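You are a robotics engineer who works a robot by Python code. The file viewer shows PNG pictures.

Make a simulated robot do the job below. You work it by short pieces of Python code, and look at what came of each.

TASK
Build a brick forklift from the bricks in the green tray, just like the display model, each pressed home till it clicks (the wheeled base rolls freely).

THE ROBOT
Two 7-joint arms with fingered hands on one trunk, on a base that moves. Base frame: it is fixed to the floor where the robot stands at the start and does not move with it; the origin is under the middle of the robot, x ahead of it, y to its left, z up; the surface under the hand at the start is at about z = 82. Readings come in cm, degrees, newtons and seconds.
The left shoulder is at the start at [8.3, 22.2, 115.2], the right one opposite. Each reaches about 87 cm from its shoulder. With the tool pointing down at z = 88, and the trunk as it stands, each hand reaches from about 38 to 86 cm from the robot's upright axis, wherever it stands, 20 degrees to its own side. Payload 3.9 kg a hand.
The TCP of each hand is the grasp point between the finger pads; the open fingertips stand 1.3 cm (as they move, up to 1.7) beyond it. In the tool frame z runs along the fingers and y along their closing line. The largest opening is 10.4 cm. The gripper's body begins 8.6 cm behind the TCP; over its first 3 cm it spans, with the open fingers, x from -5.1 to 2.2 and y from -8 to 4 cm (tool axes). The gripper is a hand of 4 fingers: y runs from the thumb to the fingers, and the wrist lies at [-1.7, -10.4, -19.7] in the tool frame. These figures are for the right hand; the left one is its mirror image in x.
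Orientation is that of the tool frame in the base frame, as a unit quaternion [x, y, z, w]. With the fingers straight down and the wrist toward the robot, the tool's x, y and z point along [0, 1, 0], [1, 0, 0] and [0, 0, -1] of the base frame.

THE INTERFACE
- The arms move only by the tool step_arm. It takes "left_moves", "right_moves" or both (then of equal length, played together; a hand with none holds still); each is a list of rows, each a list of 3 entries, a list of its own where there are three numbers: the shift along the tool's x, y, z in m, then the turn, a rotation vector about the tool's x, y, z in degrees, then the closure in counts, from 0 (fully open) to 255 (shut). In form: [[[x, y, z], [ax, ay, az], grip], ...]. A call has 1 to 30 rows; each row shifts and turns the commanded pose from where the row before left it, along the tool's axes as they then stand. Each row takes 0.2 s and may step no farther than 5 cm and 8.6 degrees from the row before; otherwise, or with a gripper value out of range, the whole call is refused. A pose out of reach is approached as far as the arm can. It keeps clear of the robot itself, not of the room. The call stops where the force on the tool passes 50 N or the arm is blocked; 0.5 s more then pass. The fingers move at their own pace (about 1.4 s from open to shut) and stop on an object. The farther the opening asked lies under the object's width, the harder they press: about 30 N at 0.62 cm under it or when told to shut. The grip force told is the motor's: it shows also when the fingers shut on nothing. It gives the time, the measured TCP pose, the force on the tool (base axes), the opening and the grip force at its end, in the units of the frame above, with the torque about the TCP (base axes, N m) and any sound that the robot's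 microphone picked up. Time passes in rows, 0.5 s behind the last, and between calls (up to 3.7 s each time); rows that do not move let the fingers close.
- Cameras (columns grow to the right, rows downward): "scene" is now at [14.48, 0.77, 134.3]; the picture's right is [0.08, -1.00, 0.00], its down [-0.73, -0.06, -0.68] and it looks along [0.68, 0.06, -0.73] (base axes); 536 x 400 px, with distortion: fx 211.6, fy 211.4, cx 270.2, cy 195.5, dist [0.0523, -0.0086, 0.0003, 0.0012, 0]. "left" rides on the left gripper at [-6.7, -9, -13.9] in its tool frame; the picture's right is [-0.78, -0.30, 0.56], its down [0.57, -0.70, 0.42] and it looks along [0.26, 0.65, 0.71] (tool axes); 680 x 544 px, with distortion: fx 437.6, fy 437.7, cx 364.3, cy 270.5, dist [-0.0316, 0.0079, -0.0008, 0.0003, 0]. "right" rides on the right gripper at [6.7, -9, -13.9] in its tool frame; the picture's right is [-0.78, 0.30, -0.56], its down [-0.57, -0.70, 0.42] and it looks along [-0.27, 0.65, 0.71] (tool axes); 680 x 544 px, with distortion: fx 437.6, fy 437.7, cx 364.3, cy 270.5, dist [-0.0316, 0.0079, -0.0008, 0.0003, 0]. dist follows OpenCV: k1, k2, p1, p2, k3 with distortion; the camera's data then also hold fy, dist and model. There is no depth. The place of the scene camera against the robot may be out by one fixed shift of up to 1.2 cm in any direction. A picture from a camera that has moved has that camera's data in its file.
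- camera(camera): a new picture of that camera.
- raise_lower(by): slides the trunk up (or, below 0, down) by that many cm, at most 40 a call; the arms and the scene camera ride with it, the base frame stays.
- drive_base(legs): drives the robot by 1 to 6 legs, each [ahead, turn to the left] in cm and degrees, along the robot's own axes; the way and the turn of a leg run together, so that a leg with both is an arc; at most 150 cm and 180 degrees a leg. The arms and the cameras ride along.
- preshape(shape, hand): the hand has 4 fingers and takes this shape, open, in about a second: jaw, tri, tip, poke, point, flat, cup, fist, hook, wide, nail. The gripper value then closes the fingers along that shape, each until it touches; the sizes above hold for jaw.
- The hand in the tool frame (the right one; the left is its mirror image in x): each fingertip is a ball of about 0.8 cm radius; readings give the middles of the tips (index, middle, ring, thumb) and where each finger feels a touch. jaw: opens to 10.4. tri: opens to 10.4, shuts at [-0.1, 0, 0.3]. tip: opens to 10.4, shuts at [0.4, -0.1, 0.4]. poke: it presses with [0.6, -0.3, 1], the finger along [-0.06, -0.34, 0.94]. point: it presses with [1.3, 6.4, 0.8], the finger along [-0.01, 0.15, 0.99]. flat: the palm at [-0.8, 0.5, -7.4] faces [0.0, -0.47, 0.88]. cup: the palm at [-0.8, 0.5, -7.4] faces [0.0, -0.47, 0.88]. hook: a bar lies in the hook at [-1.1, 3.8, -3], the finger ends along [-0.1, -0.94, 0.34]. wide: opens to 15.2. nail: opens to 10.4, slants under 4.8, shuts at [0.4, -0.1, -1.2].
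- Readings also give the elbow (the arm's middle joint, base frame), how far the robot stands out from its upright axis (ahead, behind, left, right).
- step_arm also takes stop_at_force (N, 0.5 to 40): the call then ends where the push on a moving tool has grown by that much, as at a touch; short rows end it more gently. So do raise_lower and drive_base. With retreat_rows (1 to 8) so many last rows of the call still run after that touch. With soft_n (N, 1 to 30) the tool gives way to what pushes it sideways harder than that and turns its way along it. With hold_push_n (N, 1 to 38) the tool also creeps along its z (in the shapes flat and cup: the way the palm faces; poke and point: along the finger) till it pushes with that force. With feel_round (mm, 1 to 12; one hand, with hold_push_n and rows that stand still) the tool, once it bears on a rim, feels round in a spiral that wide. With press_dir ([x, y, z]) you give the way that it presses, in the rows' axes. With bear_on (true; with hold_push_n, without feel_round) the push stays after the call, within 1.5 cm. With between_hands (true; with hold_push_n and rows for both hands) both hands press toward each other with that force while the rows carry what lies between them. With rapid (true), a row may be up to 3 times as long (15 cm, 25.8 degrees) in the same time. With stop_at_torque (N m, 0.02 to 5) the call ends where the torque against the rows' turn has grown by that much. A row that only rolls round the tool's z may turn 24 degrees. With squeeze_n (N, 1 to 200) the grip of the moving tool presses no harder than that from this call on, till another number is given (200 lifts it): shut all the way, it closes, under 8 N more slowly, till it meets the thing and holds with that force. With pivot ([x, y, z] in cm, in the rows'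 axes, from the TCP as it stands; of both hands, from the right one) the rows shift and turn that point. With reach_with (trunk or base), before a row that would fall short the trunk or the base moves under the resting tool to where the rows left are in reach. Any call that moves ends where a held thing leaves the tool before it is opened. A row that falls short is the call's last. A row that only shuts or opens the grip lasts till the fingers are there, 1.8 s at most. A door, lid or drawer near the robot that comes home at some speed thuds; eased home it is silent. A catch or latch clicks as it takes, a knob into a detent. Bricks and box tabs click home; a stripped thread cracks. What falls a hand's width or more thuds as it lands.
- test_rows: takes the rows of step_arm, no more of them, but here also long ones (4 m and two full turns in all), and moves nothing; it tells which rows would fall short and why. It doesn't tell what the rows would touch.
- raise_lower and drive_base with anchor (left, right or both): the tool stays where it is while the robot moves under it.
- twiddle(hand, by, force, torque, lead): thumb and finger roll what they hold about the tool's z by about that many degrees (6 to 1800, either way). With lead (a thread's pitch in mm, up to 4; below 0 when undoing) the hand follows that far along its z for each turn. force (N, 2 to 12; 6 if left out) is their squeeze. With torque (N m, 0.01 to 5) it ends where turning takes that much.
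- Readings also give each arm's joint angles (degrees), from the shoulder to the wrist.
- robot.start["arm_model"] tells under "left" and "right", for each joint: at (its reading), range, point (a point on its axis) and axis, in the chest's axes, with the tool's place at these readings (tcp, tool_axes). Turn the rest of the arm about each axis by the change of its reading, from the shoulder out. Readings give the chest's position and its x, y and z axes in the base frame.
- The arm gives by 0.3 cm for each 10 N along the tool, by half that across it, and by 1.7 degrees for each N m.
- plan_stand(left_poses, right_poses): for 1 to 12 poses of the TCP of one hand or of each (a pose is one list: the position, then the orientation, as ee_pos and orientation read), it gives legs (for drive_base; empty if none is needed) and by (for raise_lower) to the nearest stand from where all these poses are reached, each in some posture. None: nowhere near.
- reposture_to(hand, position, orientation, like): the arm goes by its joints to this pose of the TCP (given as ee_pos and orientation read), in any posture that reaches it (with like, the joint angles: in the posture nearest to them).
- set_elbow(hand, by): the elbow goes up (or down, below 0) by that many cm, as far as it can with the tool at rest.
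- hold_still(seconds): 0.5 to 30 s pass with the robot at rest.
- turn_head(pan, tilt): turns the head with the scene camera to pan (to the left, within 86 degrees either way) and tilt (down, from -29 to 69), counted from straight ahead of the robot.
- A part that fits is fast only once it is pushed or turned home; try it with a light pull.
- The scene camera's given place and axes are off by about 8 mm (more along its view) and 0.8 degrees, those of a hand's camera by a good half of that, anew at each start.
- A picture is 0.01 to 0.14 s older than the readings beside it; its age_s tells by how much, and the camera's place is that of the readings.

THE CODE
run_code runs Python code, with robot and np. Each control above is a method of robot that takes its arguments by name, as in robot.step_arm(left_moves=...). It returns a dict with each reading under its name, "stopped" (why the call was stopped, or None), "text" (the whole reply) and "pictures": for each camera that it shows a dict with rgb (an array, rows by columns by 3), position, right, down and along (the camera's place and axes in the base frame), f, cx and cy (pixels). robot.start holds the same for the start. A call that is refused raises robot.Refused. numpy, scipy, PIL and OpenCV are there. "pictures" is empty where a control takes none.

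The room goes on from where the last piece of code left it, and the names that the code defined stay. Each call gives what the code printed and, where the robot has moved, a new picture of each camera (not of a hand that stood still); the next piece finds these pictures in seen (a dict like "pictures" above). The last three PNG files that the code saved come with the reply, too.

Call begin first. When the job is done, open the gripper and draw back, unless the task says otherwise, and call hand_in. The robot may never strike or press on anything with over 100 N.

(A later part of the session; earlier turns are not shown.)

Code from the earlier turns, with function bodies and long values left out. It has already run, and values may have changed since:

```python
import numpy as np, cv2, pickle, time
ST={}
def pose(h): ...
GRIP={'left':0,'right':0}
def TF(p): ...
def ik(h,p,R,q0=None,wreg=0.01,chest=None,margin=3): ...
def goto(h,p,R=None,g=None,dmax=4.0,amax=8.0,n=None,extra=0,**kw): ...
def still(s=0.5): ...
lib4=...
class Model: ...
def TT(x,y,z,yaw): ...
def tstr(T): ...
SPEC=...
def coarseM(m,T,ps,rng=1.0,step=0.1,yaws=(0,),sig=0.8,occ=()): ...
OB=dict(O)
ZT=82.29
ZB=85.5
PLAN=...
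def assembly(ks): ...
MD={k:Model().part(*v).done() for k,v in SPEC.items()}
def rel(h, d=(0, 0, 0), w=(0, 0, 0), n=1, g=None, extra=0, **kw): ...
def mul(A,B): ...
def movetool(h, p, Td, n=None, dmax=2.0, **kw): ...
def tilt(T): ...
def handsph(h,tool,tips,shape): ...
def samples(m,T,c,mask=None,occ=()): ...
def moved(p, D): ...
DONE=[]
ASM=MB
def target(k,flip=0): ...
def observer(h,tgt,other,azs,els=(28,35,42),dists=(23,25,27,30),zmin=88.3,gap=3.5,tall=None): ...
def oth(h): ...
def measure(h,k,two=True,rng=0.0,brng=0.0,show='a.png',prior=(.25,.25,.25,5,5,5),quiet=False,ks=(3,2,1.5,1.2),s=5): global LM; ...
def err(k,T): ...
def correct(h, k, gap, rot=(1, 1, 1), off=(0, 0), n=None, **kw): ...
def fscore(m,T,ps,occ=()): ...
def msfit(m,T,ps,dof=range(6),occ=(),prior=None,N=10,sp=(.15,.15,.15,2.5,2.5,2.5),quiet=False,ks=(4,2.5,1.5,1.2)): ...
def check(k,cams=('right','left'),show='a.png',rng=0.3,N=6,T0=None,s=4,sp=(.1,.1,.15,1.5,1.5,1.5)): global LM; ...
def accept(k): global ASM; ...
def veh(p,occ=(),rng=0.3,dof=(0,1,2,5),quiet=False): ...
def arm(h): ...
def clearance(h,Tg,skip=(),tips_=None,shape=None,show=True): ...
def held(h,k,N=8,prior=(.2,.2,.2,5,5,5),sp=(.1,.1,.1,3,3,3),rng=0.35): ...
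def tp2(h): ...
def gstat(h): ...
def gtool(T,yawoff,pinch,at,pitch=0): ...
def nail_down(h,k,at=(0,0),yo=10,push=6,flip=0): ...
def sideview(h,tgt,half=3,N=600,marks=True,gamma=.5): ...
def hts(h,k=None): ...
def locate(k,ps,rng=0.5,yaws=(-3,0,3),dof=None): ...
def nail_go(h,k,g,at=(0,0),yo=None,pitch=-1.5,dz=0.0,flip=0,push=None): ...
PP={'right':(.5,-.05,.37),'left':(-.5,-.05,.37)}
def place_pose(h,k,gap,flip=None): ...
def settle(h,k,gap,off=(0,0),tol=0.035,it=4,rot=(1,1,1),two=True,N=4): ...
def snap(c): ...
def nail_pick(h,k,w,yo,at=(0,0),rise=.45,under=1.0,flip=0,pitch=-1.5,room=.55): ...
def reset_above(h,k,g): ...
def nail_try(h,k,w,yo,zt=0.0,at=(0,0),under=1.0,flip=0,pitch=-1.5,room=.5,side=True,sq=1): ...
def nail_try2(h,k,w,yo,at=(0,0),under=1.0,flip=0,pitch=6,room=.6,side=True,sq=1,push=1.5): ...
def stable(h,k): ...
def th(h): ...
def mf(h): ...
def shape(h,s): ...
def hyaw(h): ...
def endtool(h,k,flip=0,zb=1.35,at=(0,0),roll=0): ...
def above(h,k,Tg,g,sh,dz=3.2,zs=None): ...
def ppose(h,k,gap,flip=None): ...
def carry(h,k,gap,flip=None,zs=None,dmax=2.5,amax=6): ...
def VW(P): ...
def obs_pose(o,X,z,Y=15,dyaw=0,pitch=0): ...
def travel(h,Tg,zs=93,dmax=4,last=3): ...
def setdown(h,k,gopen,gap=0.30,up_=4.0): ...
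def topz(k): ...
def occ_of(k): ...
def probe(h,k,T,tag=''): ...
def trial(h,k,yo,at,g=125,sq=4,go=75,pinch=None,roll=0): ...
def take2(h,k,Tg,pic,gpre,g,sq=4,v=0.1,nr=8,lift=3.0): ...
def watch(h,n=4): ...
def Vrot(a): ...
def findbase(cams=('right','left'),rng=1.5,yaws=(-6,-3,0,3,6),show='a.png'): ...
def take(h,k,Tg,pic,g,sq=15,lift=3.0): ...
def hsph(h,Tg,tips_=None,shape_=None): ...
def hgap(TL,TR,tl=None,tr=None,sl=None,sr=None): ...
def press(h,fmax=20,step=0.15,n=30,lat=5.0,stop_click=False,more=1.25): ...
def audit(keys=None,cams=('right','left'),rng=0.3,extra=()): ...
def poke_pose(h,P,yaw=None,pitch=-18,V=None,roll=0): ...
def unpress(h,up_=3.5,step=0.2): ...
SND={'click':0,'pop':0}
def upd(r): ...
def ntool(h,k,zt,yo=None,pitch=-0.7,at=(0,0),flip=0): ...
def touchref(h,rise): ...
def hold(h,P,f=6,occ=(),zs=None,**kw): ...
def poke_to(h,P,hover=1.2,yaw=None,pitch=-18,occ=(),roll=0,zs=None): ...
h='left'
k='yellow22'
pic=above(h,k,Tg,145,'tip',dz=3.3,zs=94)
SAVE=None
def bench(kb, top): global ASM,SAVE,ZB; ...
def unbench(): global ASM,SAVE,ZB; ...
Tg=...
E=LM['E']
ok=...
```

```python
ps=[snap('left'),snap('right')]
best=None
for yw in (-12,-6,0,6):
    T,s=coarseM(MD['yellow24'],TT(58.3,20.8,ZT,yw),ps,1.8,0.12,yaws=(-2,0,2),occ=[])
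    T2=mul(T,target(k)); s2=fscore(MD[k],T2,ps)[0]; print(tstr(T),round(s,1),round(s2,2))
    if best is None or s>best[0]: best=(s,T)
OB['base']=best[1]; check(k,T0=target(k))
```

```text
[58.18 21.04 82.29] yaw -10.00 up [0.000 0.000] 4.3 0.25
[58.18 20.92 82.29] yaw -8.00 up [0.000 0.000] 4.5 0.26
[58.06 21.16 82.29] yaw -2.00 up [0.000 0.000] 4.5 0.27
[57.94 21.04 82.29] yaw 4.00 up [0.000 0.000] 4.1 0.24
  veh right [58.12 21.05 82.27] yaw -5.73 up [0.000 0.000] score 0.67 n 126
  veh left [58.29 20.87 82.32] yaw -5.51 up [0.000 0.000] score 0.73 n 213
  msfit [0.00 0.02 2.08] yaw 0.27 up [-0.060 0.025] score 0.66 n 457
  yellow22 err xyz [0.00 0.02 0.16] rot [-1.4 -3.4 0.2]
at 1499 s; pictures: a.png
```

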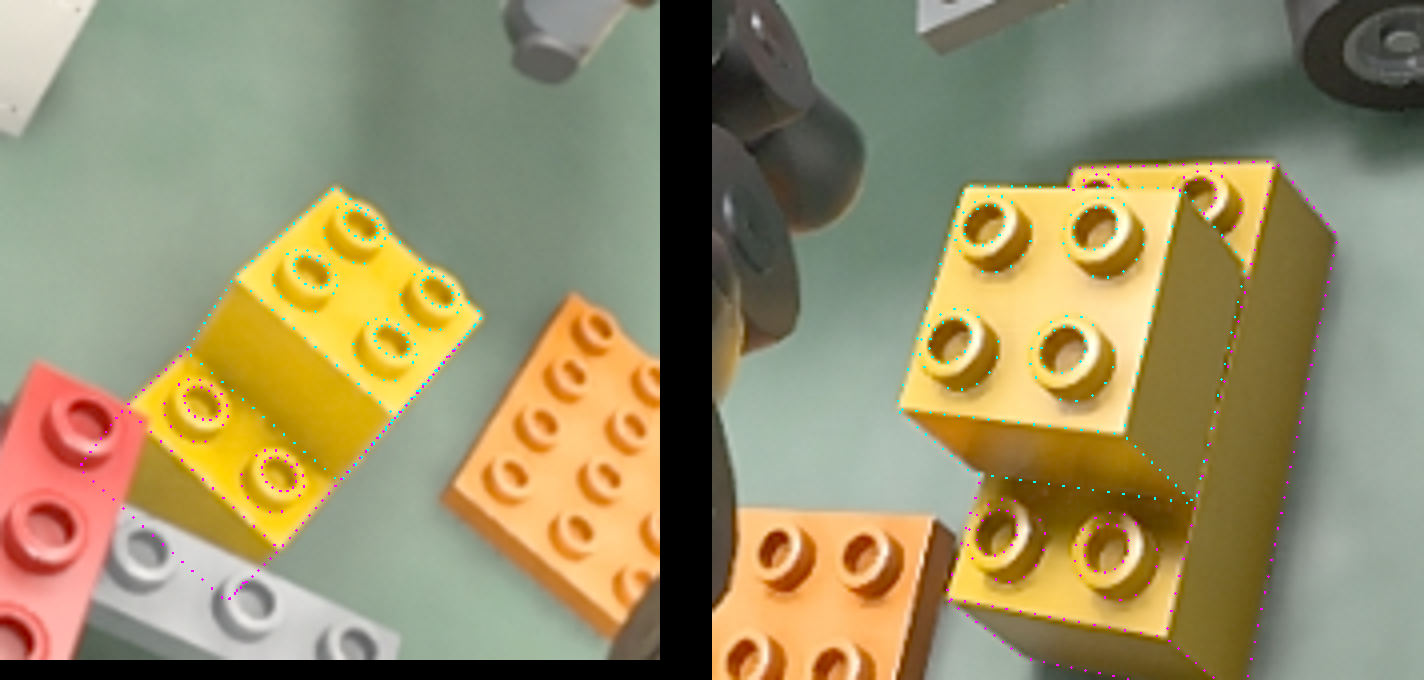

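```python
def jab(h,depth,nd=4,hold=1,up_=None):
    p,R=pose(h); g=GRIP[h]; d=R.T@np.array([0,0,-depth/nd/100]); u=R.T@np.array([0,0,(up_ or depth+1.0)/3/100])
    rows=[[list(map(float,d)),[0,0,0],g]]*nd+[[[0,0,0],[0,0,0],g]]*hold+[[list(map(float,u)),[0,0,0],g]]*3
    upd(robot.step_arm(**{h+'_moves':rows})); print('   jab',ST['stopped'],SND)
oc=occ_of(k)
poke_to(h,(0.3,-0.1,topz(k)+0.16+0.2),occ=oc)
jab(h,1.85); rel(h,d=(0,0,2.5),n=2); still(0.5)
check(k,T0=target(k),rng=0.8)
```

```text
tip at [ 0.29 -0.05  4.56] F [0.12, 0.34, 0.91]
   jab None {'click': 11, 'pop': 2}
  veh right [58.12 21.00 82.33] yaw -5.93 up [0.000 0.000] score 0.68 n 129
  veh left [58.19 20.91 82.23] yaw -5.65 up [0.000 0.000] score 0.70 n 201
  msfit [0.00 -0.00 1.99] yaw 0.17 up [-0.003 -0.029] score 0.70 n 442
  yellow22 err xyz [0.00 -0.00 0.07] rot [1.7 -0.2 0.2]
at 1507 s; pictures: scene, left, a.png
```

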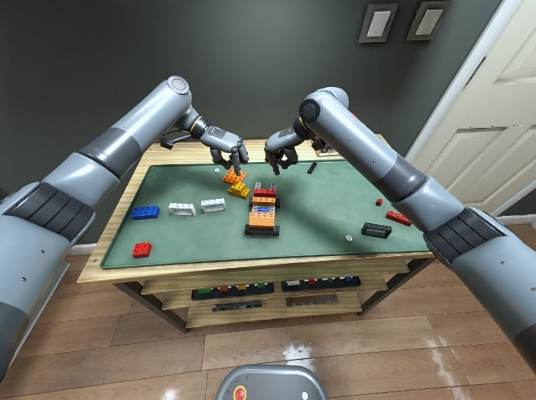

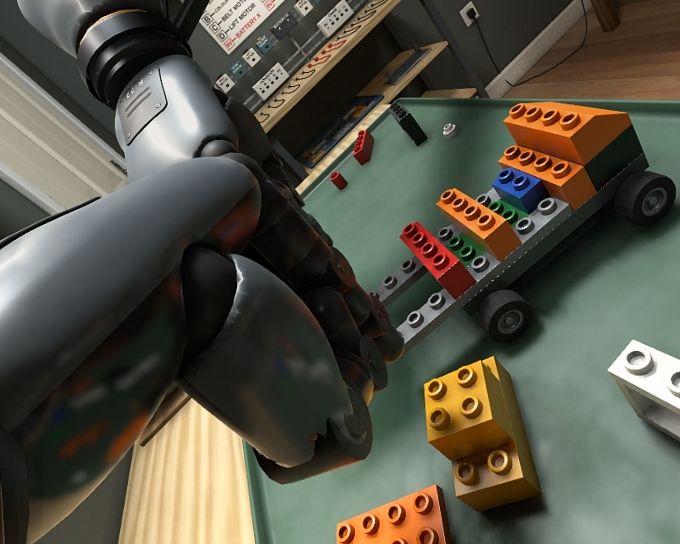

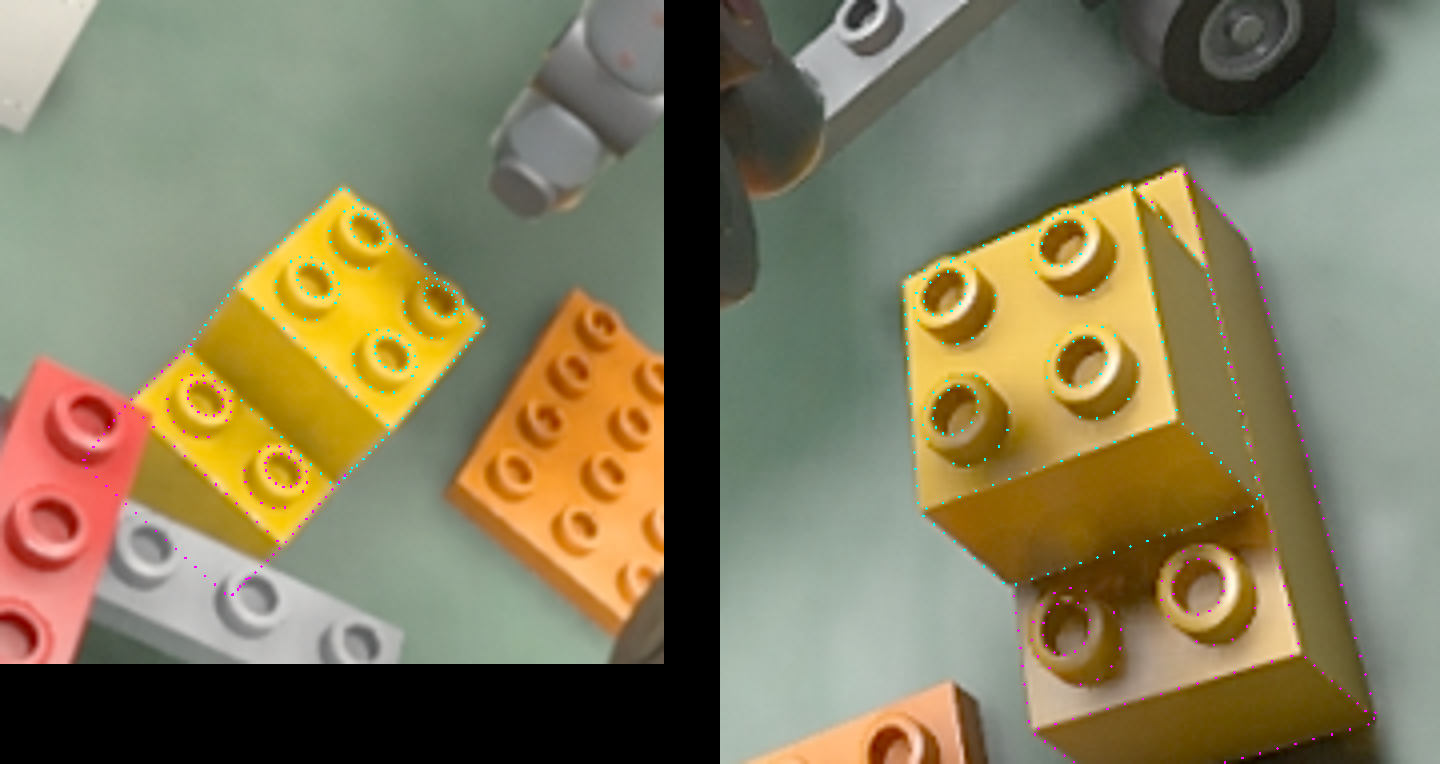

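```python
oc=occ_of(k)
poke_to(h,(0.0,0.75,topz(k)+0.07+0.4),occ=oc)
jab(h,1.9,hold=2); rel(h,d=(0,0,2.5),n=2); still(0.5)
check(k,T0=target(k),rng=0.6)
```

```text
tip at [0.07 0.77 4.44] F [0.0, 0.05, 0.09]
   >> ['heard: click']
   jab None {'click': 12, 'pop': 2}
  veh right [58.31 20.99 82.47] yaw -6.98 up [0.000 0.000] score 0.68 n 154
  veh left [58.42 20.96 82.20] yaw -5.48 up [0.000 0.000] score 0.81 n 169
  msfit [0.00 -0.01 1.96] yaw 0.07 up [-0.004 0.002] score 0.59 n 444
  yellow22 err xyz [0.00 -0.01 0.04] rot [-0.1 -0.3 0.1]
at 1515 s; pictures: scene, left, a.png
```

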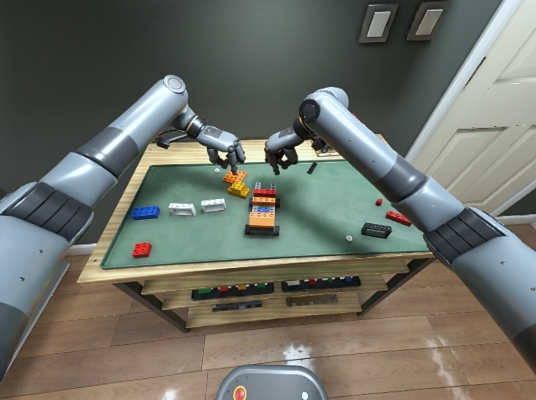

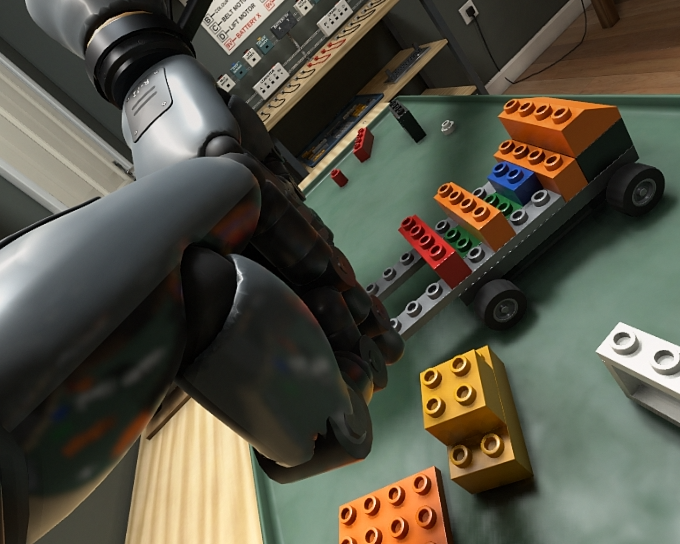

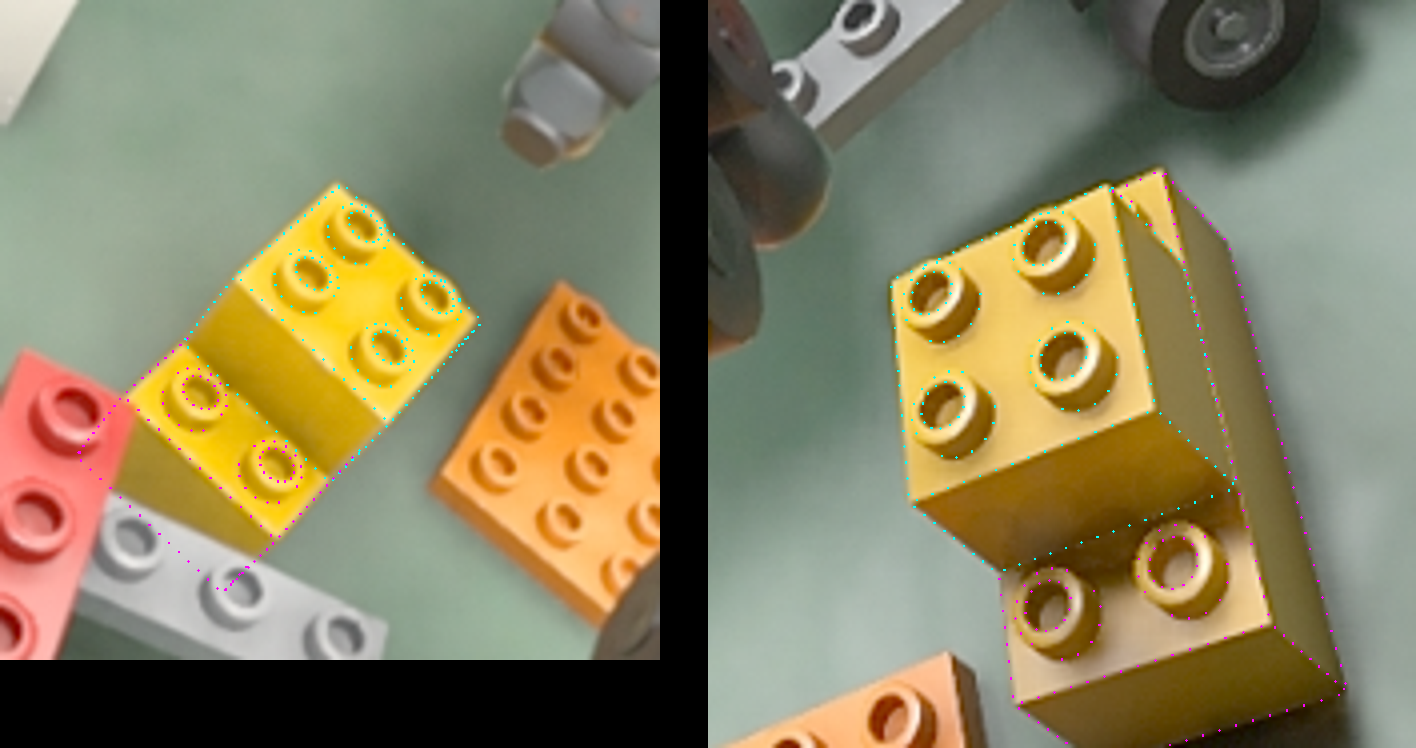

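```python
unbench(); print(tstr(OB['yellow24']),tstr(OB['base']),DONE)
i=lib4.find('class Model'); print(lib4[i:i+4200])
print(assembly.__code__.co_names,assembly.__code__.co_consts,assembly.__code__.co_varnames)
```

```text
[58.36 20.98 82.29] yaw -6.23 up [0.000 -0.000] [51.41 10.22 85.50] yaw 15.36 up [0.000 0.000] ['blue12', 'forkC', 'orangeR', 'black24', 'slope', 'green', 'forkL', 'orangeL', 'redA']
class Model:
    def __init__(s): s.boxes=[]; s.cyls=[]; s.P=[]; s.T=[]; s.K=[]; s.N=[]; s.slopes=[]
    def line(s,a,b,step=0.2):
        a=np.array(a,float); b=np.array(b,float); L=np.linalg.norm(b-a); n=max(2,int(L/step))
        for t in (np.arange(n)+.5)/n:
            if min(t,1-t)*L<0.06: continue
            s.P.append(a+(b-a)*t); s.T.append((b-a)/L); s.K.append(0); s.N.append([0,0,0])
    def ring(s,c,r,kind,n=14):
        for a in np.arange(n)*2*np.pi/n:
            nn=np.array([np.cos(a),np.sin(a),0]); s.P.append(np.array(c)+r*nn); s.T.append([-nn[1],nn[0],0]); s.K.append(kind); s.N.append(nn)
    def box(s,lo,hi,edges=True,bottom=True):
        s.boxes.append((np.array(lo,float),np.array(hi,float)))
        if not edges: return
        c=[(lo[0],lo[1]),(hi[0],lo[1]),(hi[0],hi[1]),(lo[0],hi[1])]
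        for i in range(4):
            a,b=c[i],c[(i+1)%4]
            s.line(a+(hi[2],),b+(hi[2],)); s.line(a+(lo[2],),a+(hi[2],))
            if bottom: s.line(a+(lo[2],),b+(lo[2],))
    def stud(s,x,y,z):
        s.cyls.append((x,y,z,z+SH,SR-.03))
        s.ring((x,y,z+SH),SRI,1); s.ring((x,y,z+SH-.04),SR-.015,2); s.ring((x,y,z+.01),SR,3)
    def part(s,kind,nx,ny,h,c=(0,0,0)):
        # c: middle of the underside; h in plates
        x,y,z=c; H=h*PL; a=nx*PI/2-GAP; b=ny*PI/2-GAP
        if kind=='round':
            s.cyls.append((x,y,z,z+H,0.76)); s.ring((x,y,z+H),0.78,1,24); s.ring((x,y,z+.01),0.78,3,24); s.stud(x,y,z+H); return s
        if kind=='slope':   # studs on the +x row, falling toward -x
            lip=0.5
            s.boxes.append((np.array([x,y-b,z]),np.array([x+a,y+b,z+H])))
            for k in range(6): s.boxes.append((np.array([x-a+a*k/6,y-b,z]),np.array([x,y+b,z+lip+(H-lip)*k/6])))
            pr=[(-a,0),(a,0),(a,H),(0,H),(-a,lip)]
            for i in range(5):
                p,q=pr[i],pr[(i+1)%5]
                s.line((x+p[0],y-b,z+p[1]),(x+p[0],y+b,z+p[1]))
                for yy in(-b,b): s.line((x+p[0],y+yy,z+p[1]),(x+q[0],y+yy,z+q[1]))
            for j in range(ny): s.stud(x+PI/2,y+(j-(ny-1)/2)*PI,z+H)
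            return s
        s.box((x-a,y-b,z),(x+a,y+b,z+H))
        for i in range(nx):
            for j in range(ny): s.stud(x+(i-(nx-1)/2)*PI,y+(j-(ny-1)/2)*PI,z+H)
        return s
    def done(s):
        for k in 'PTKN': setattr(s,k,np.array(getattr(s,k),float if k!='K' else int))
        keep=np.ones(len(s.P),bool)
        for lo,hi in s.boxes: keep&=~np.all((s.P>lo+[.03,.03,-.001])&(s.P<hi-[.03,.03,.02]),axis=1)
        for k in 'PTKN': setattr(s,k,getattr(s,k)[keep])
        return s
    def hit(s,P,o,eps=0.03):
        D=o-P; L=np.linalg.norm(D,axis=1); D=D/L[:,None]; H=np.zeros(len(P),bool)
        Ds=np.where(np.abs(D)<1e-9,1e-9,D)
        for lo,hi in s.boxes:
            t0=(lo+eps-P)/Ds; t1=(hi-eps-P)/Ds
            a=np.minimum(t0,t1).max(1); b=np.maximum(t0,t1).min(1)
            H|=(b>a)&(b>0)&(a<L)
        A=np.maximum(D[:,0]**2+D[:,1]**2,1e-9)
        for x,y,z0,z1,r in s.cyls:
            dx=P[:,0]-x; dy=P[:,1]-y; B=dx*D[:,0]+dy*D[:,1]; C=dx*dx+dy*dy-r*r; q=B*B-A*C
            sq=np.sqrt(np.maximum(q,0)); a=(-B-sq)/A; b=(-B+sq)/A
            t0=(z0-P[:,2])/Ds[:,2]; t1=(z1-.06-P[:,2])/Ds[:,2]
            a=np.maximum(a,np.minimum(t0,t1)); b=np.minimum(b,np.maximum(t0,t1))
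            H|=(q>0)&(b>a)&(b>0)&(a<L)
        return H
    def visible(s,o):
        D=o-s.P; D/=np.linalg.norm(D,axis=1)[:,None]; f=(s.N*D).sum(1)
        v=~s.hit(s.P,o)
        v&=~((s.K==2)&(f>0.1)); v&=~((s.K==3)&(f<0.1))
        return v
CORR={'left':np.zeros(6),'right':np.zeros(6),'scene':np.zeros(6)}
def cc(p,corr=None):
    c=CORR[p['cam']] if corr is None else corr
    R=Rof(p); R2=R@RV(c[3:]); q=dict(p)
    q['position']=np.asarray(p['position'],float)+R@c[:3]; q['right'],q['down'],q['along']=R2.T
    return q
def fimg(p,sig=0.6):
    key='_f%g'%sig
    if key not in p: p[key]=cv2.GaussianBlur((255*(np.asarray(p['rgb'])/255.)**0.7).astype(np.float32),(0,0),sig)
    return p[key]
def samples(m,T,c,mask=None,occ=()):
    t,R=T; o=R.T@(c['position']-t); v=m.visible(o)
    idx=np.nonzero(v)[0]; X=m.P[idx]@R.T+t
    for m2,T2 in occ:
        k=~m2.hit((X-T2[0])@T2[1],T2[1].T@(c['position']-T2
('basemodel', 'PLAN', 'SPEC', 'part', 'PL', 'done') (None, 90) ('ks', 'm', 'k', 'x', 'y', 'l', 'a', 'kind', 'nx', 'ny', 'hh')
at 1515 s; pictures: none, as the robot has not moved
```

```python
h='left';k='ypair'
MD[k]=Model().part('box',2,4,3).part('box',2,2,3,(0,0,1.92)).done(); SPEC[k]=('box',2,4,6); PLAN[k]=PLAN['yellow24']
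OB[k]=OB.pop('yellow24'); OB.pop('yellow22',None)
travel('right',obs_pose('right',8,4.5,Y=15,dyaw=-18),zs=93)
Tg=gtool(OB[k],-90+7.5,PP[h],(0,0,1.92+1.5))
pic=above(h,k,Tg,150,'tip',dz=2.5,zs=92)
Tg=gtool(OB[k],-90+7.5,PP[h],(0,0,1.92+1.5)); clearance(h,Tg,skip=(k,))
ok=take(h,k,Tg,pic,235,sq=16,lift=3); print(ok)
```

```text
ypair [58.28 21.05 82.29] yaw -5.51 up [0.000 0.000] score 0.62 n 418
left t 1523.3 p [58.75 20.91 88.72] yaw -88.9 z [0.004, -0.006, -1.0] F [-0.6, -0.5, -0.9] M [0.01, -0.01, -0.05] w 4.25 gf 0.1 stop None
   clear [(0.95, '*forkL'), (0.97, '*redA'), (1.22, 'base')]
   heights [3.48 8.43 9.21 3.44] [0.19, 0.14, -0.25]
   closed [0.8, -0.6, 1.7] 10.6 [3.45 8.73 9.69 3.54]
   g 235 w 2.37 gf 15.9 z 88.97 [[-0.85, 1.98, 0.37], [0.19, -2.15, 0.29]] [[-0.86, 1.44, 0.41], None, None, [0.02, -1.53, 0.37]] [-0.04, -0.05, -0.46]
  msfit [58.49 21.02 85.24] yaw -10.32 up [-0.016 -0.019] score 0.59 n 314
   in hand [-0.23 -0.02  3.84] tilt -0.9 -1.1 w 2.37 15.9
   slid 0.06
True
at 1528 s; pictures: scene, right, left, a.png
```

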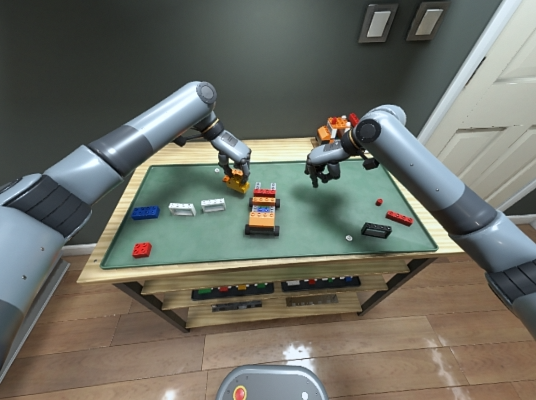

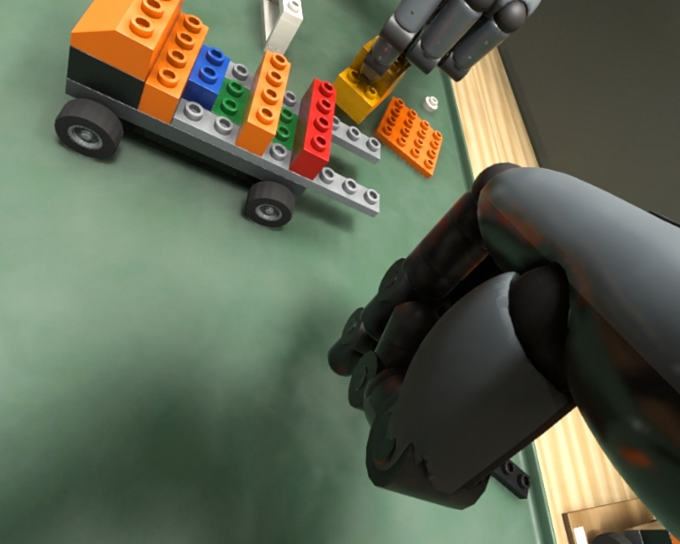

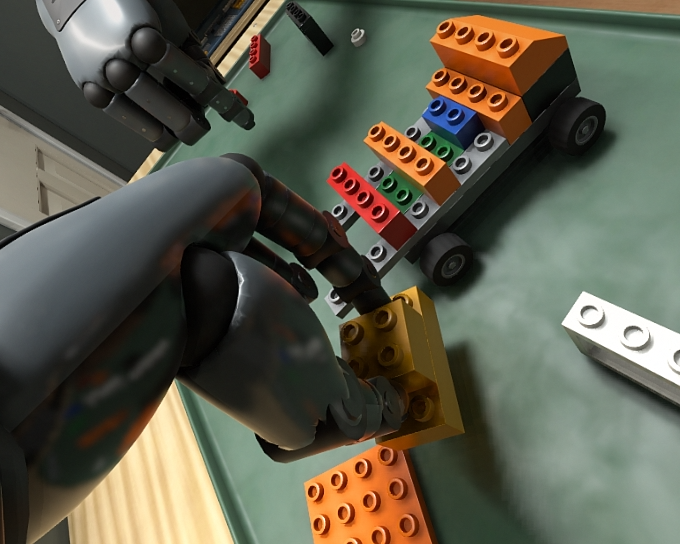

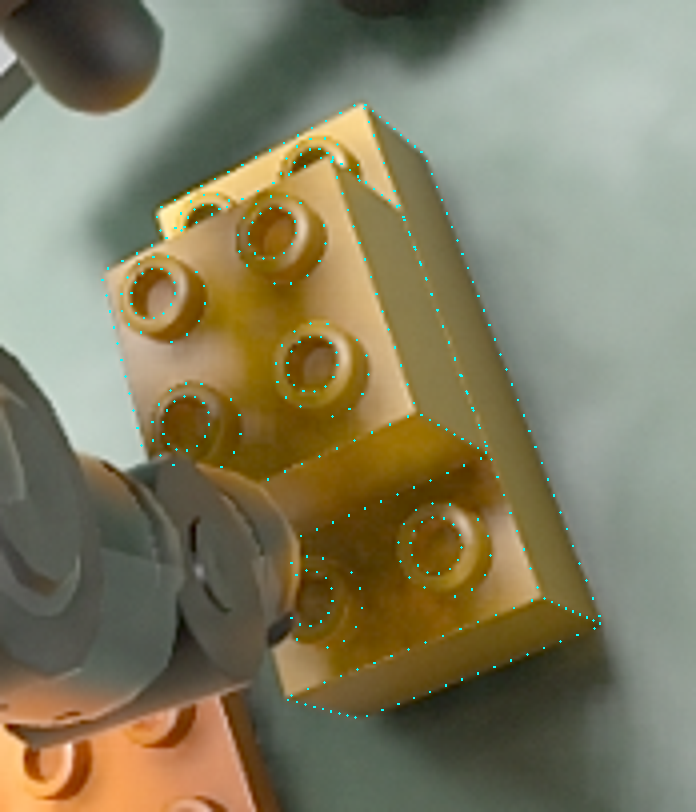

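```python
Tg=carry(h,k,1.5,zs=93.5); print('gap %.1f'%hgap(pose('left'),pose('right')))
E=measure(h,k,rng=0.4,brng=0.3,show=None,N=6); settle(h,k,0.6,it=4); E=measure(h,k,N=4,quiet=True)
```

```text
place yaw -63 [60.9  12.94 91.47]
   g 235 w 2.32 gf 16.4 z 91.42 [[-0.85, 1.98, 0.38], [-0.04, -2.13, 0.34]] [[-0.81, 1.51, 0.44], None, None, [-0.11, -1.6, 0.3]] [-0.08, 0.34, -0.11]
gap 6.3
  veh left [51.47 10.28 85.50] yaw 15.37 up [0.000 0.000] score 0.61 n 1254
  veh right [51.41 10.29 85.57] yaw 15.44 up [0.000 0.000] score 0.61 n 1809
  msfit [9.42 -0.03 2.30] yaw 3.10 up [0.008 0.012] score 0.63 n 648
  ypair err xyz [-0.18 -0.03 1.66] rot [-0.7 0.5 3.1] hand [-0.4  -0.06  3.77]
  ypair err xyz [0.06 -0.03 0.56] rot [0.0 -0.4 -0.2] hand [-0.41 -0.06  3.77]
  ypair err xyz [-0.06 -0.01 0.61] rot [0.1 0.2 -0.3] hand [-0.41 -0.07  3.77]
  ypair err xyz [-0.05 -0.01 0.59] rot [0.0 0.2 0.2] hand [-0.41 -0.06  3.78]
  ypair err xyz [0.08 0.02 0.60] rot [0.4 -0.1 -0.7] hand [-0.36 -0.07  3.75]
  ypair err xyz [0.09 0.02 0.60] rot [0.4 -0.1 -0.7] hand [-0.36 -0.07  3.75]
at 1536 s; pictures: scene, left, a.png
```

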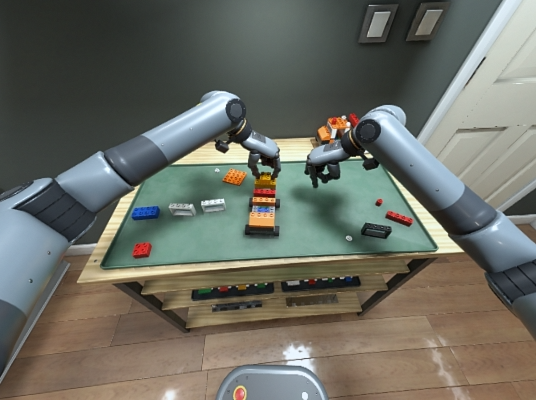

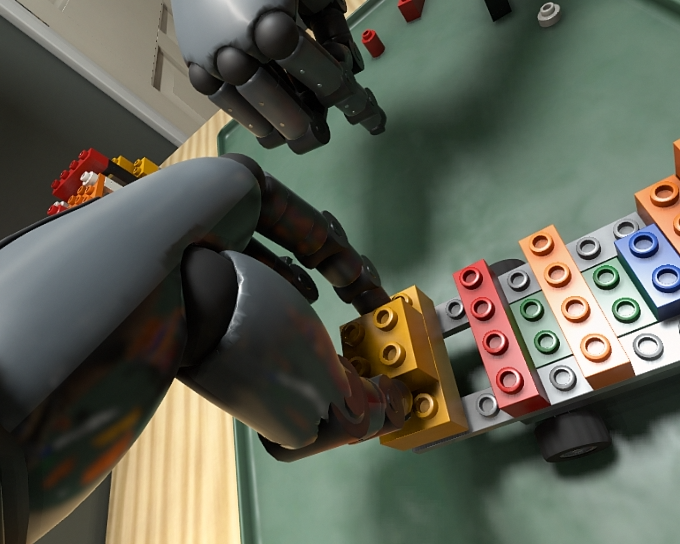

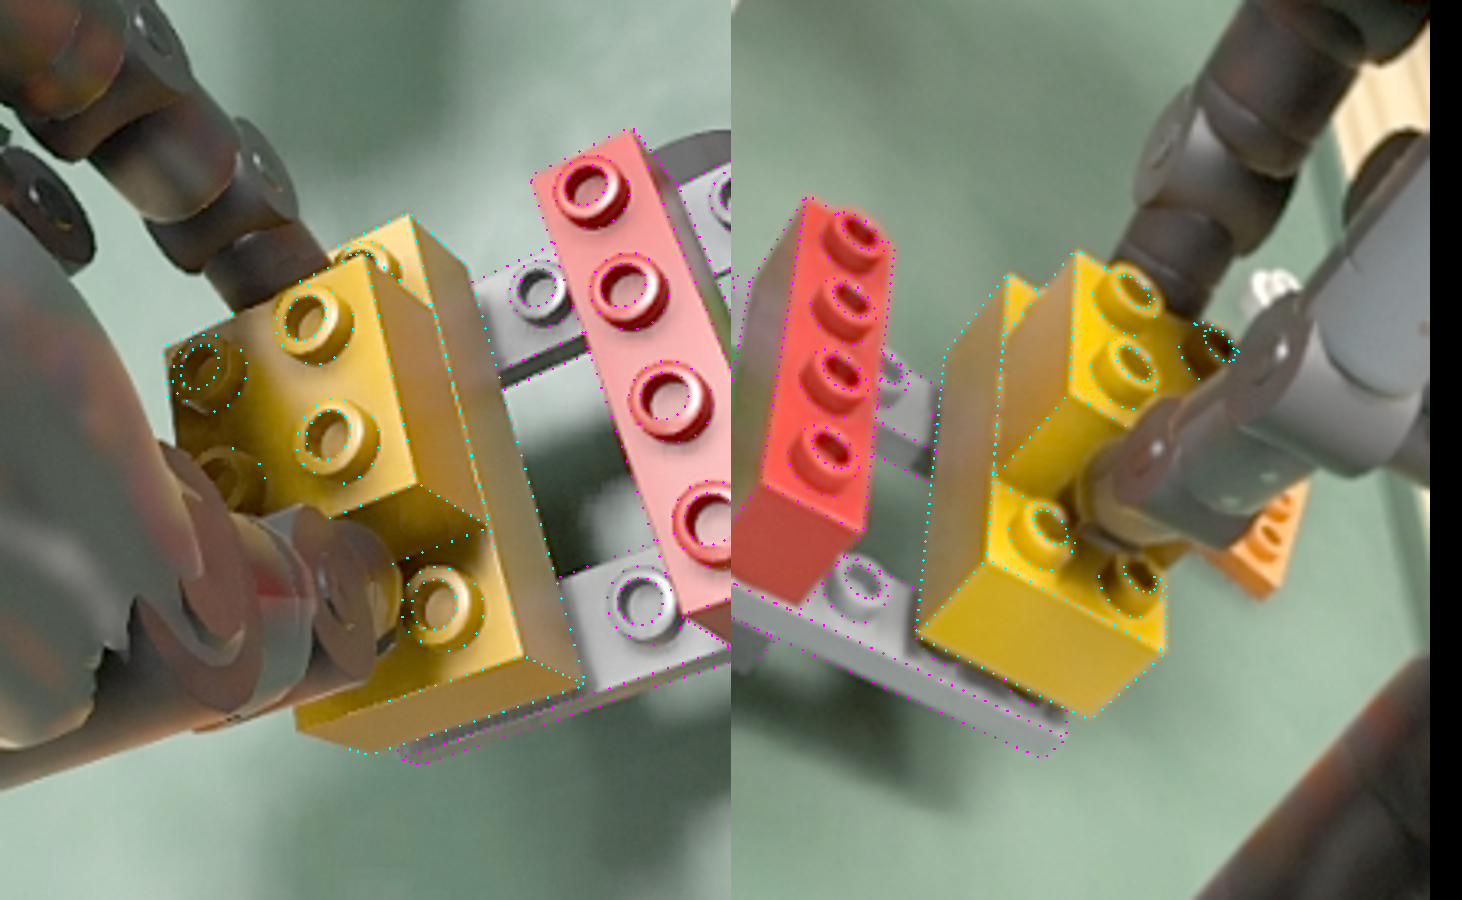

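```python
rel(h,d=(0,0,0.5),n=1)
Tq=poke_pose('right',(-4,-7,6.5)); print('gap %.1f'%hgap(pose('left'),poke_pose('right',(-4,0,4.2)))); goto('right',Tq[0],Tq[1],dmax=3)
hold('right',(-4,-0.1,4.2),f=11)
E=measure(h,k,rng=0.4,show=None,N=4)
def settle2(h,k,gap,it=4,tol=0.045,gain=0.65,off=(0,0),**kw):
    for i in range(it):
        e=LM['E'][0][:2]-np.array(off); big=np.abs(e).max()>0.15
        correct(h,k,gap,off=np.array(off)+(0 if big else (1-gain))*e); still(0.5); E=measure(h,k,show=None,quiet=True,N=4,**kw)
        if np.abs(E[0][:2]-off).max()<tol and abs(E[0][2]-gap)<0.08 and np.abs(E[1]).max()<1: break
settle2(h,k,0.55); E=measure(h,k,N=4,quiet=True); print(ST['right_mean force'])
```

```text
gap 5.9
   tip at [-3.96 -0.12  4.29] F [0.13, -0.21, 0.08]
   press 90.93:0.5 91.04:3.5 90.93:4.9 90.76:5.8 90.75:9.1 90.74:10.9 90.98:13.3
  veh left [51.26 10.18 85.60] yaw 15.34 up [0.000 0.000] score 0.64 n 1135
  veh right [51.31 10.21 85.57] yaw 15.17 up [0.000 0.000] score 0.60 n 741
  msfit [9.74 0.06 1.83] yaw -0.66 up [-0.012 -0.001] score 0.63 n 522
  ypair err xyz [0.14 0.06 1.19] rot [0.1 -0.7 -0.7] hand [-0.35 -0.08  3.74]
  ypair err xyz [0.14 -0.06 0.54] rot [-0.0 0.1 -0.0] hand [-0.37 -0.07  3.72]
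  ypair err xyz [0.06 0.04 0.50] rot [-0.0 0.0 0.0] hand [-0.36 -0.07  3.72]
  ypair err xyz [0.01 -0.04 0.60] rot [-0.2 0.0 0.0] hand [-0.37 -0.07  3.71]
  ypair err xyz [0.01 -0.04 0.60] rot [-0.1 0.0 0.1] hand [-0.36 -0.07  3.71]
[0.27, -0.98, 11.75]
at 1553 s; pictures: scene, right, a.png
```

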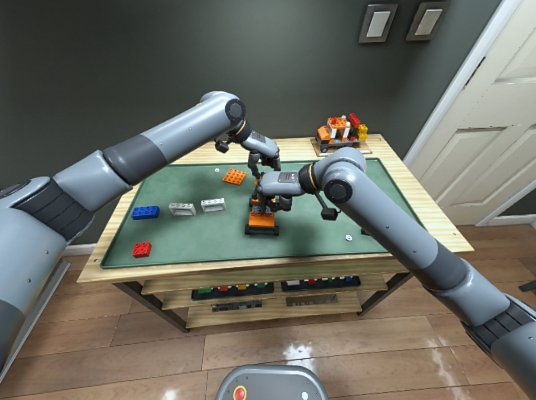

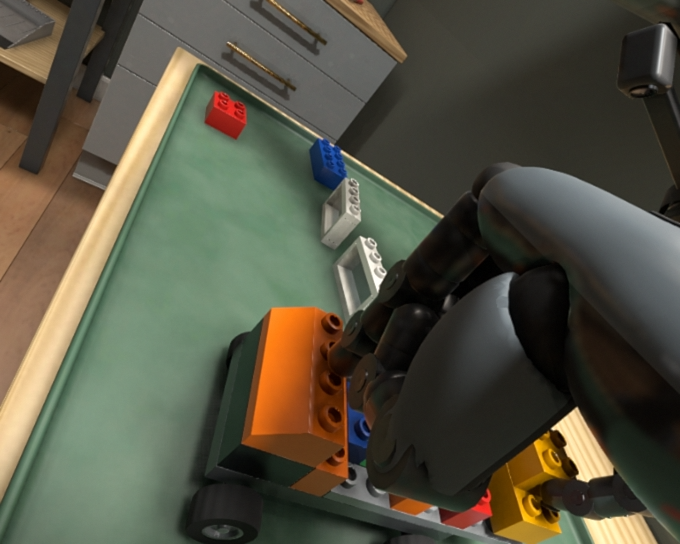

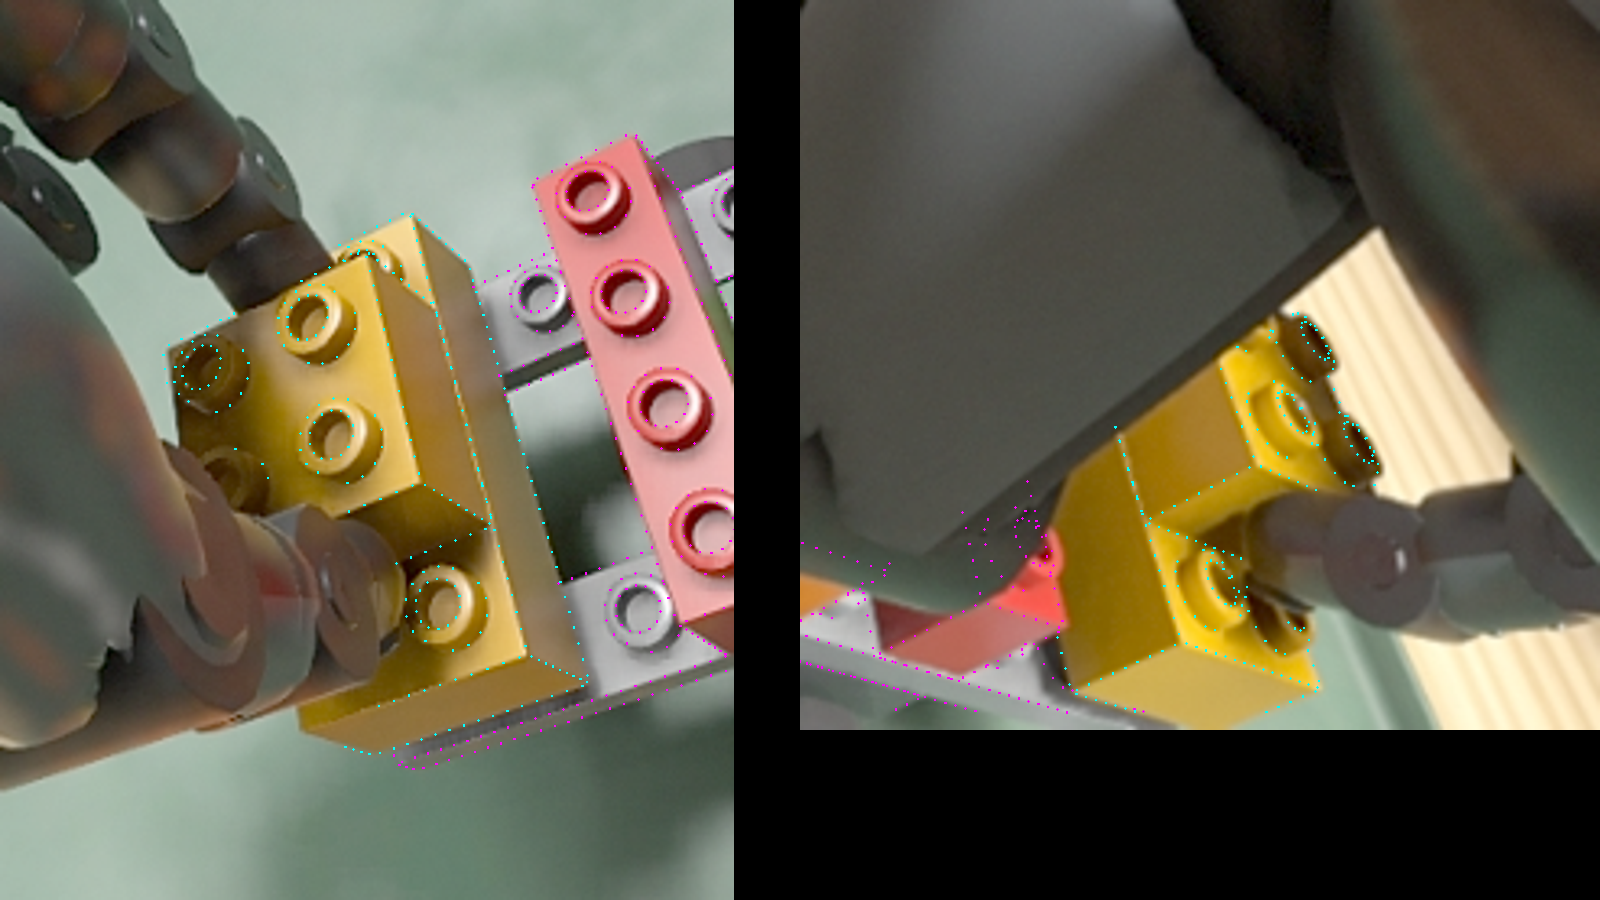

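```python
rel(h,d=(0,0,-0.2),n=2,extra=1)
ok=press(h,fmax=16,step=0.12,stop_click=True); print(ST['right_mean force'],SND)
E=measure(h,k,N=4); gstat(h)
```

```text
press 90.38:2.4 90.37:4.2 90.36:5.9 90.36:8.4 90.35:11.0 90.35:12.2(-1.0,1.2) 90.34:13.6 90.34:15.5 90.23:16.6
[1.91, -2.91, 9.98] {'click': 12, 'pop': 2}
  veh left [51.35 10.18 85.62] yaw 15.06 up [0.000 0.000] score 0.62 n 1133
  veh right [51.28 10.28 85.50] yaw 14.82 up [0.000 0.000] score 0.60 n 677
  msfit [9.56 -0.11 1.09] yaw 0.53 up [-0.000 -0.002] score 0.61 n 542
  ypair err xyz [-0.04 -0.11 0.45] rot [0.1 -0.0 0.5] hand [-0.4  -0.12  3.68]
   g 235 w 2.41 gf 15.8 z 90.23 [[-0.77, 1.81, 0.41], [-0.04, -2.25, 0.34]] [[-0.9, 1.58, 0.68], None, None, [0.02, -1.93, 0.57]] [-0.85, -0.26, 16.65]
at 1561 s; pictures: scene, a.png
```

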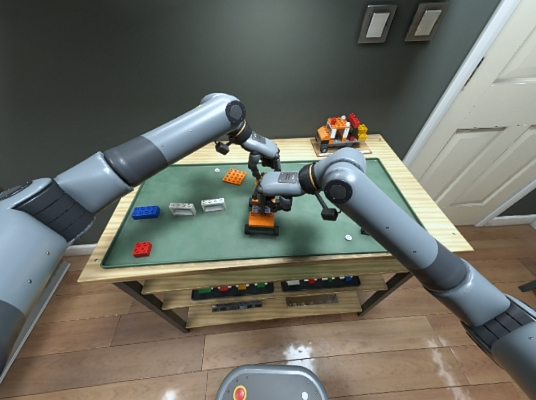

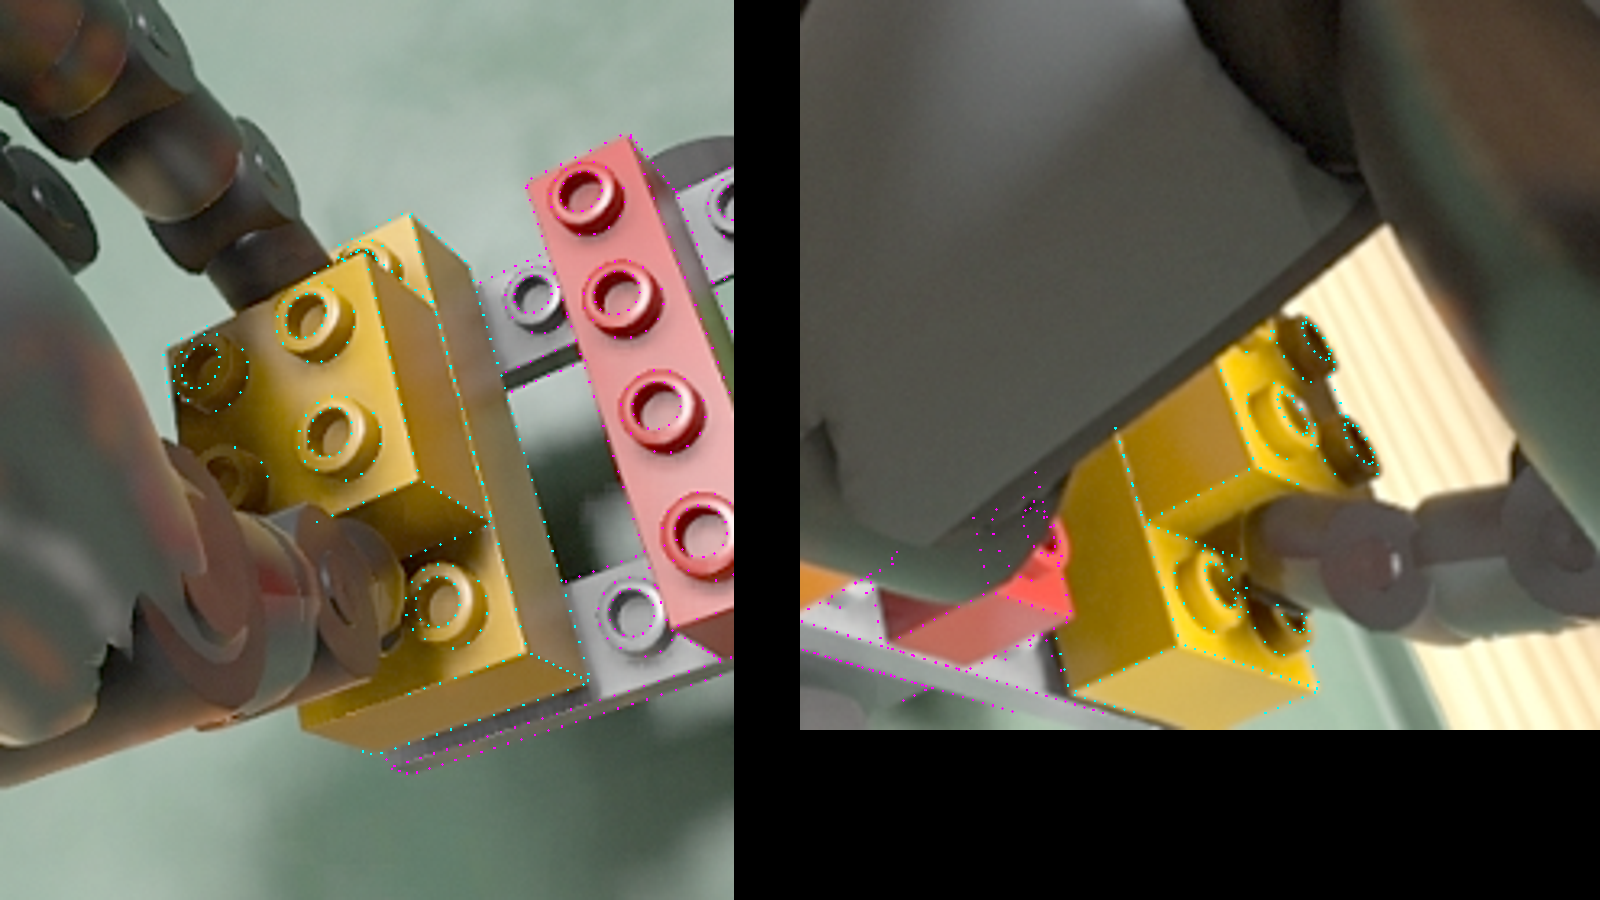

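```python
def unload(h,step=0.2,fmin=0.8):
    log=[]
    for i in range(14):
        rel(h,d=(0,0,step),extra=2); F=ST[h+'_mean force']; log.append('%.1f'%F[2]+('*' if 'heard' in ST['text'] else ''))
        if F[2]<fmin: break
    print('   unload',' '.join(log))
unload(h); rel(h,d=(0,0,0.1),extra=2); E=measure(h,k,N=4,show=None)
settle2(h,k,0.52,off=(0,0.02),tol=0.035,it=5)
correct(h,k,0.38,off=(0,0.02)); still(0.5); E=measure(h,k,N=4,quiet=True); gstat(h)
```

```text
unload 14.6 11.4 9.1 4.9 3.0 -0.5
  veh left [51.43 10.22 85.59] yaw 15.00 up [0.000 0.000] score 0.62 n 1145
  veh right [51.42 10.25 85.56] yaw 14.88 up [0.000 0.000] score 0.60 n 687
  msfit [9.58 0.05 1.20] yaw 0.14 up [0.000 0.001] score 0.60 n 545
  ypair err xyz [-0.02 0.05 0.56] rot [-0.1 0.0 0.1] hand [-0.35 -0.1   3.71]
  ypair err xyz [-0.01 0.04 0.56] rot [-0.1 0.0 0.1] hand [-0.35 -0.1   3.71]
  ypair err xyz [0.00 -0.08 0.44] rot [0.1 0.1 0.1] hand [-0.36 -0.11  3.7 ]
   g 235 w 2.41 gf 16.2 z 90.31 [[-0.77, 1.81, 0.41], [0.07, -2.13, 0.33]] [[-0.84, 1.48, 0.42], None, None, [-0.13, -1.65, 0.23]] [-0.37, 0.52, 0.64]
at 1567 s; pictures: scene, a.png
```

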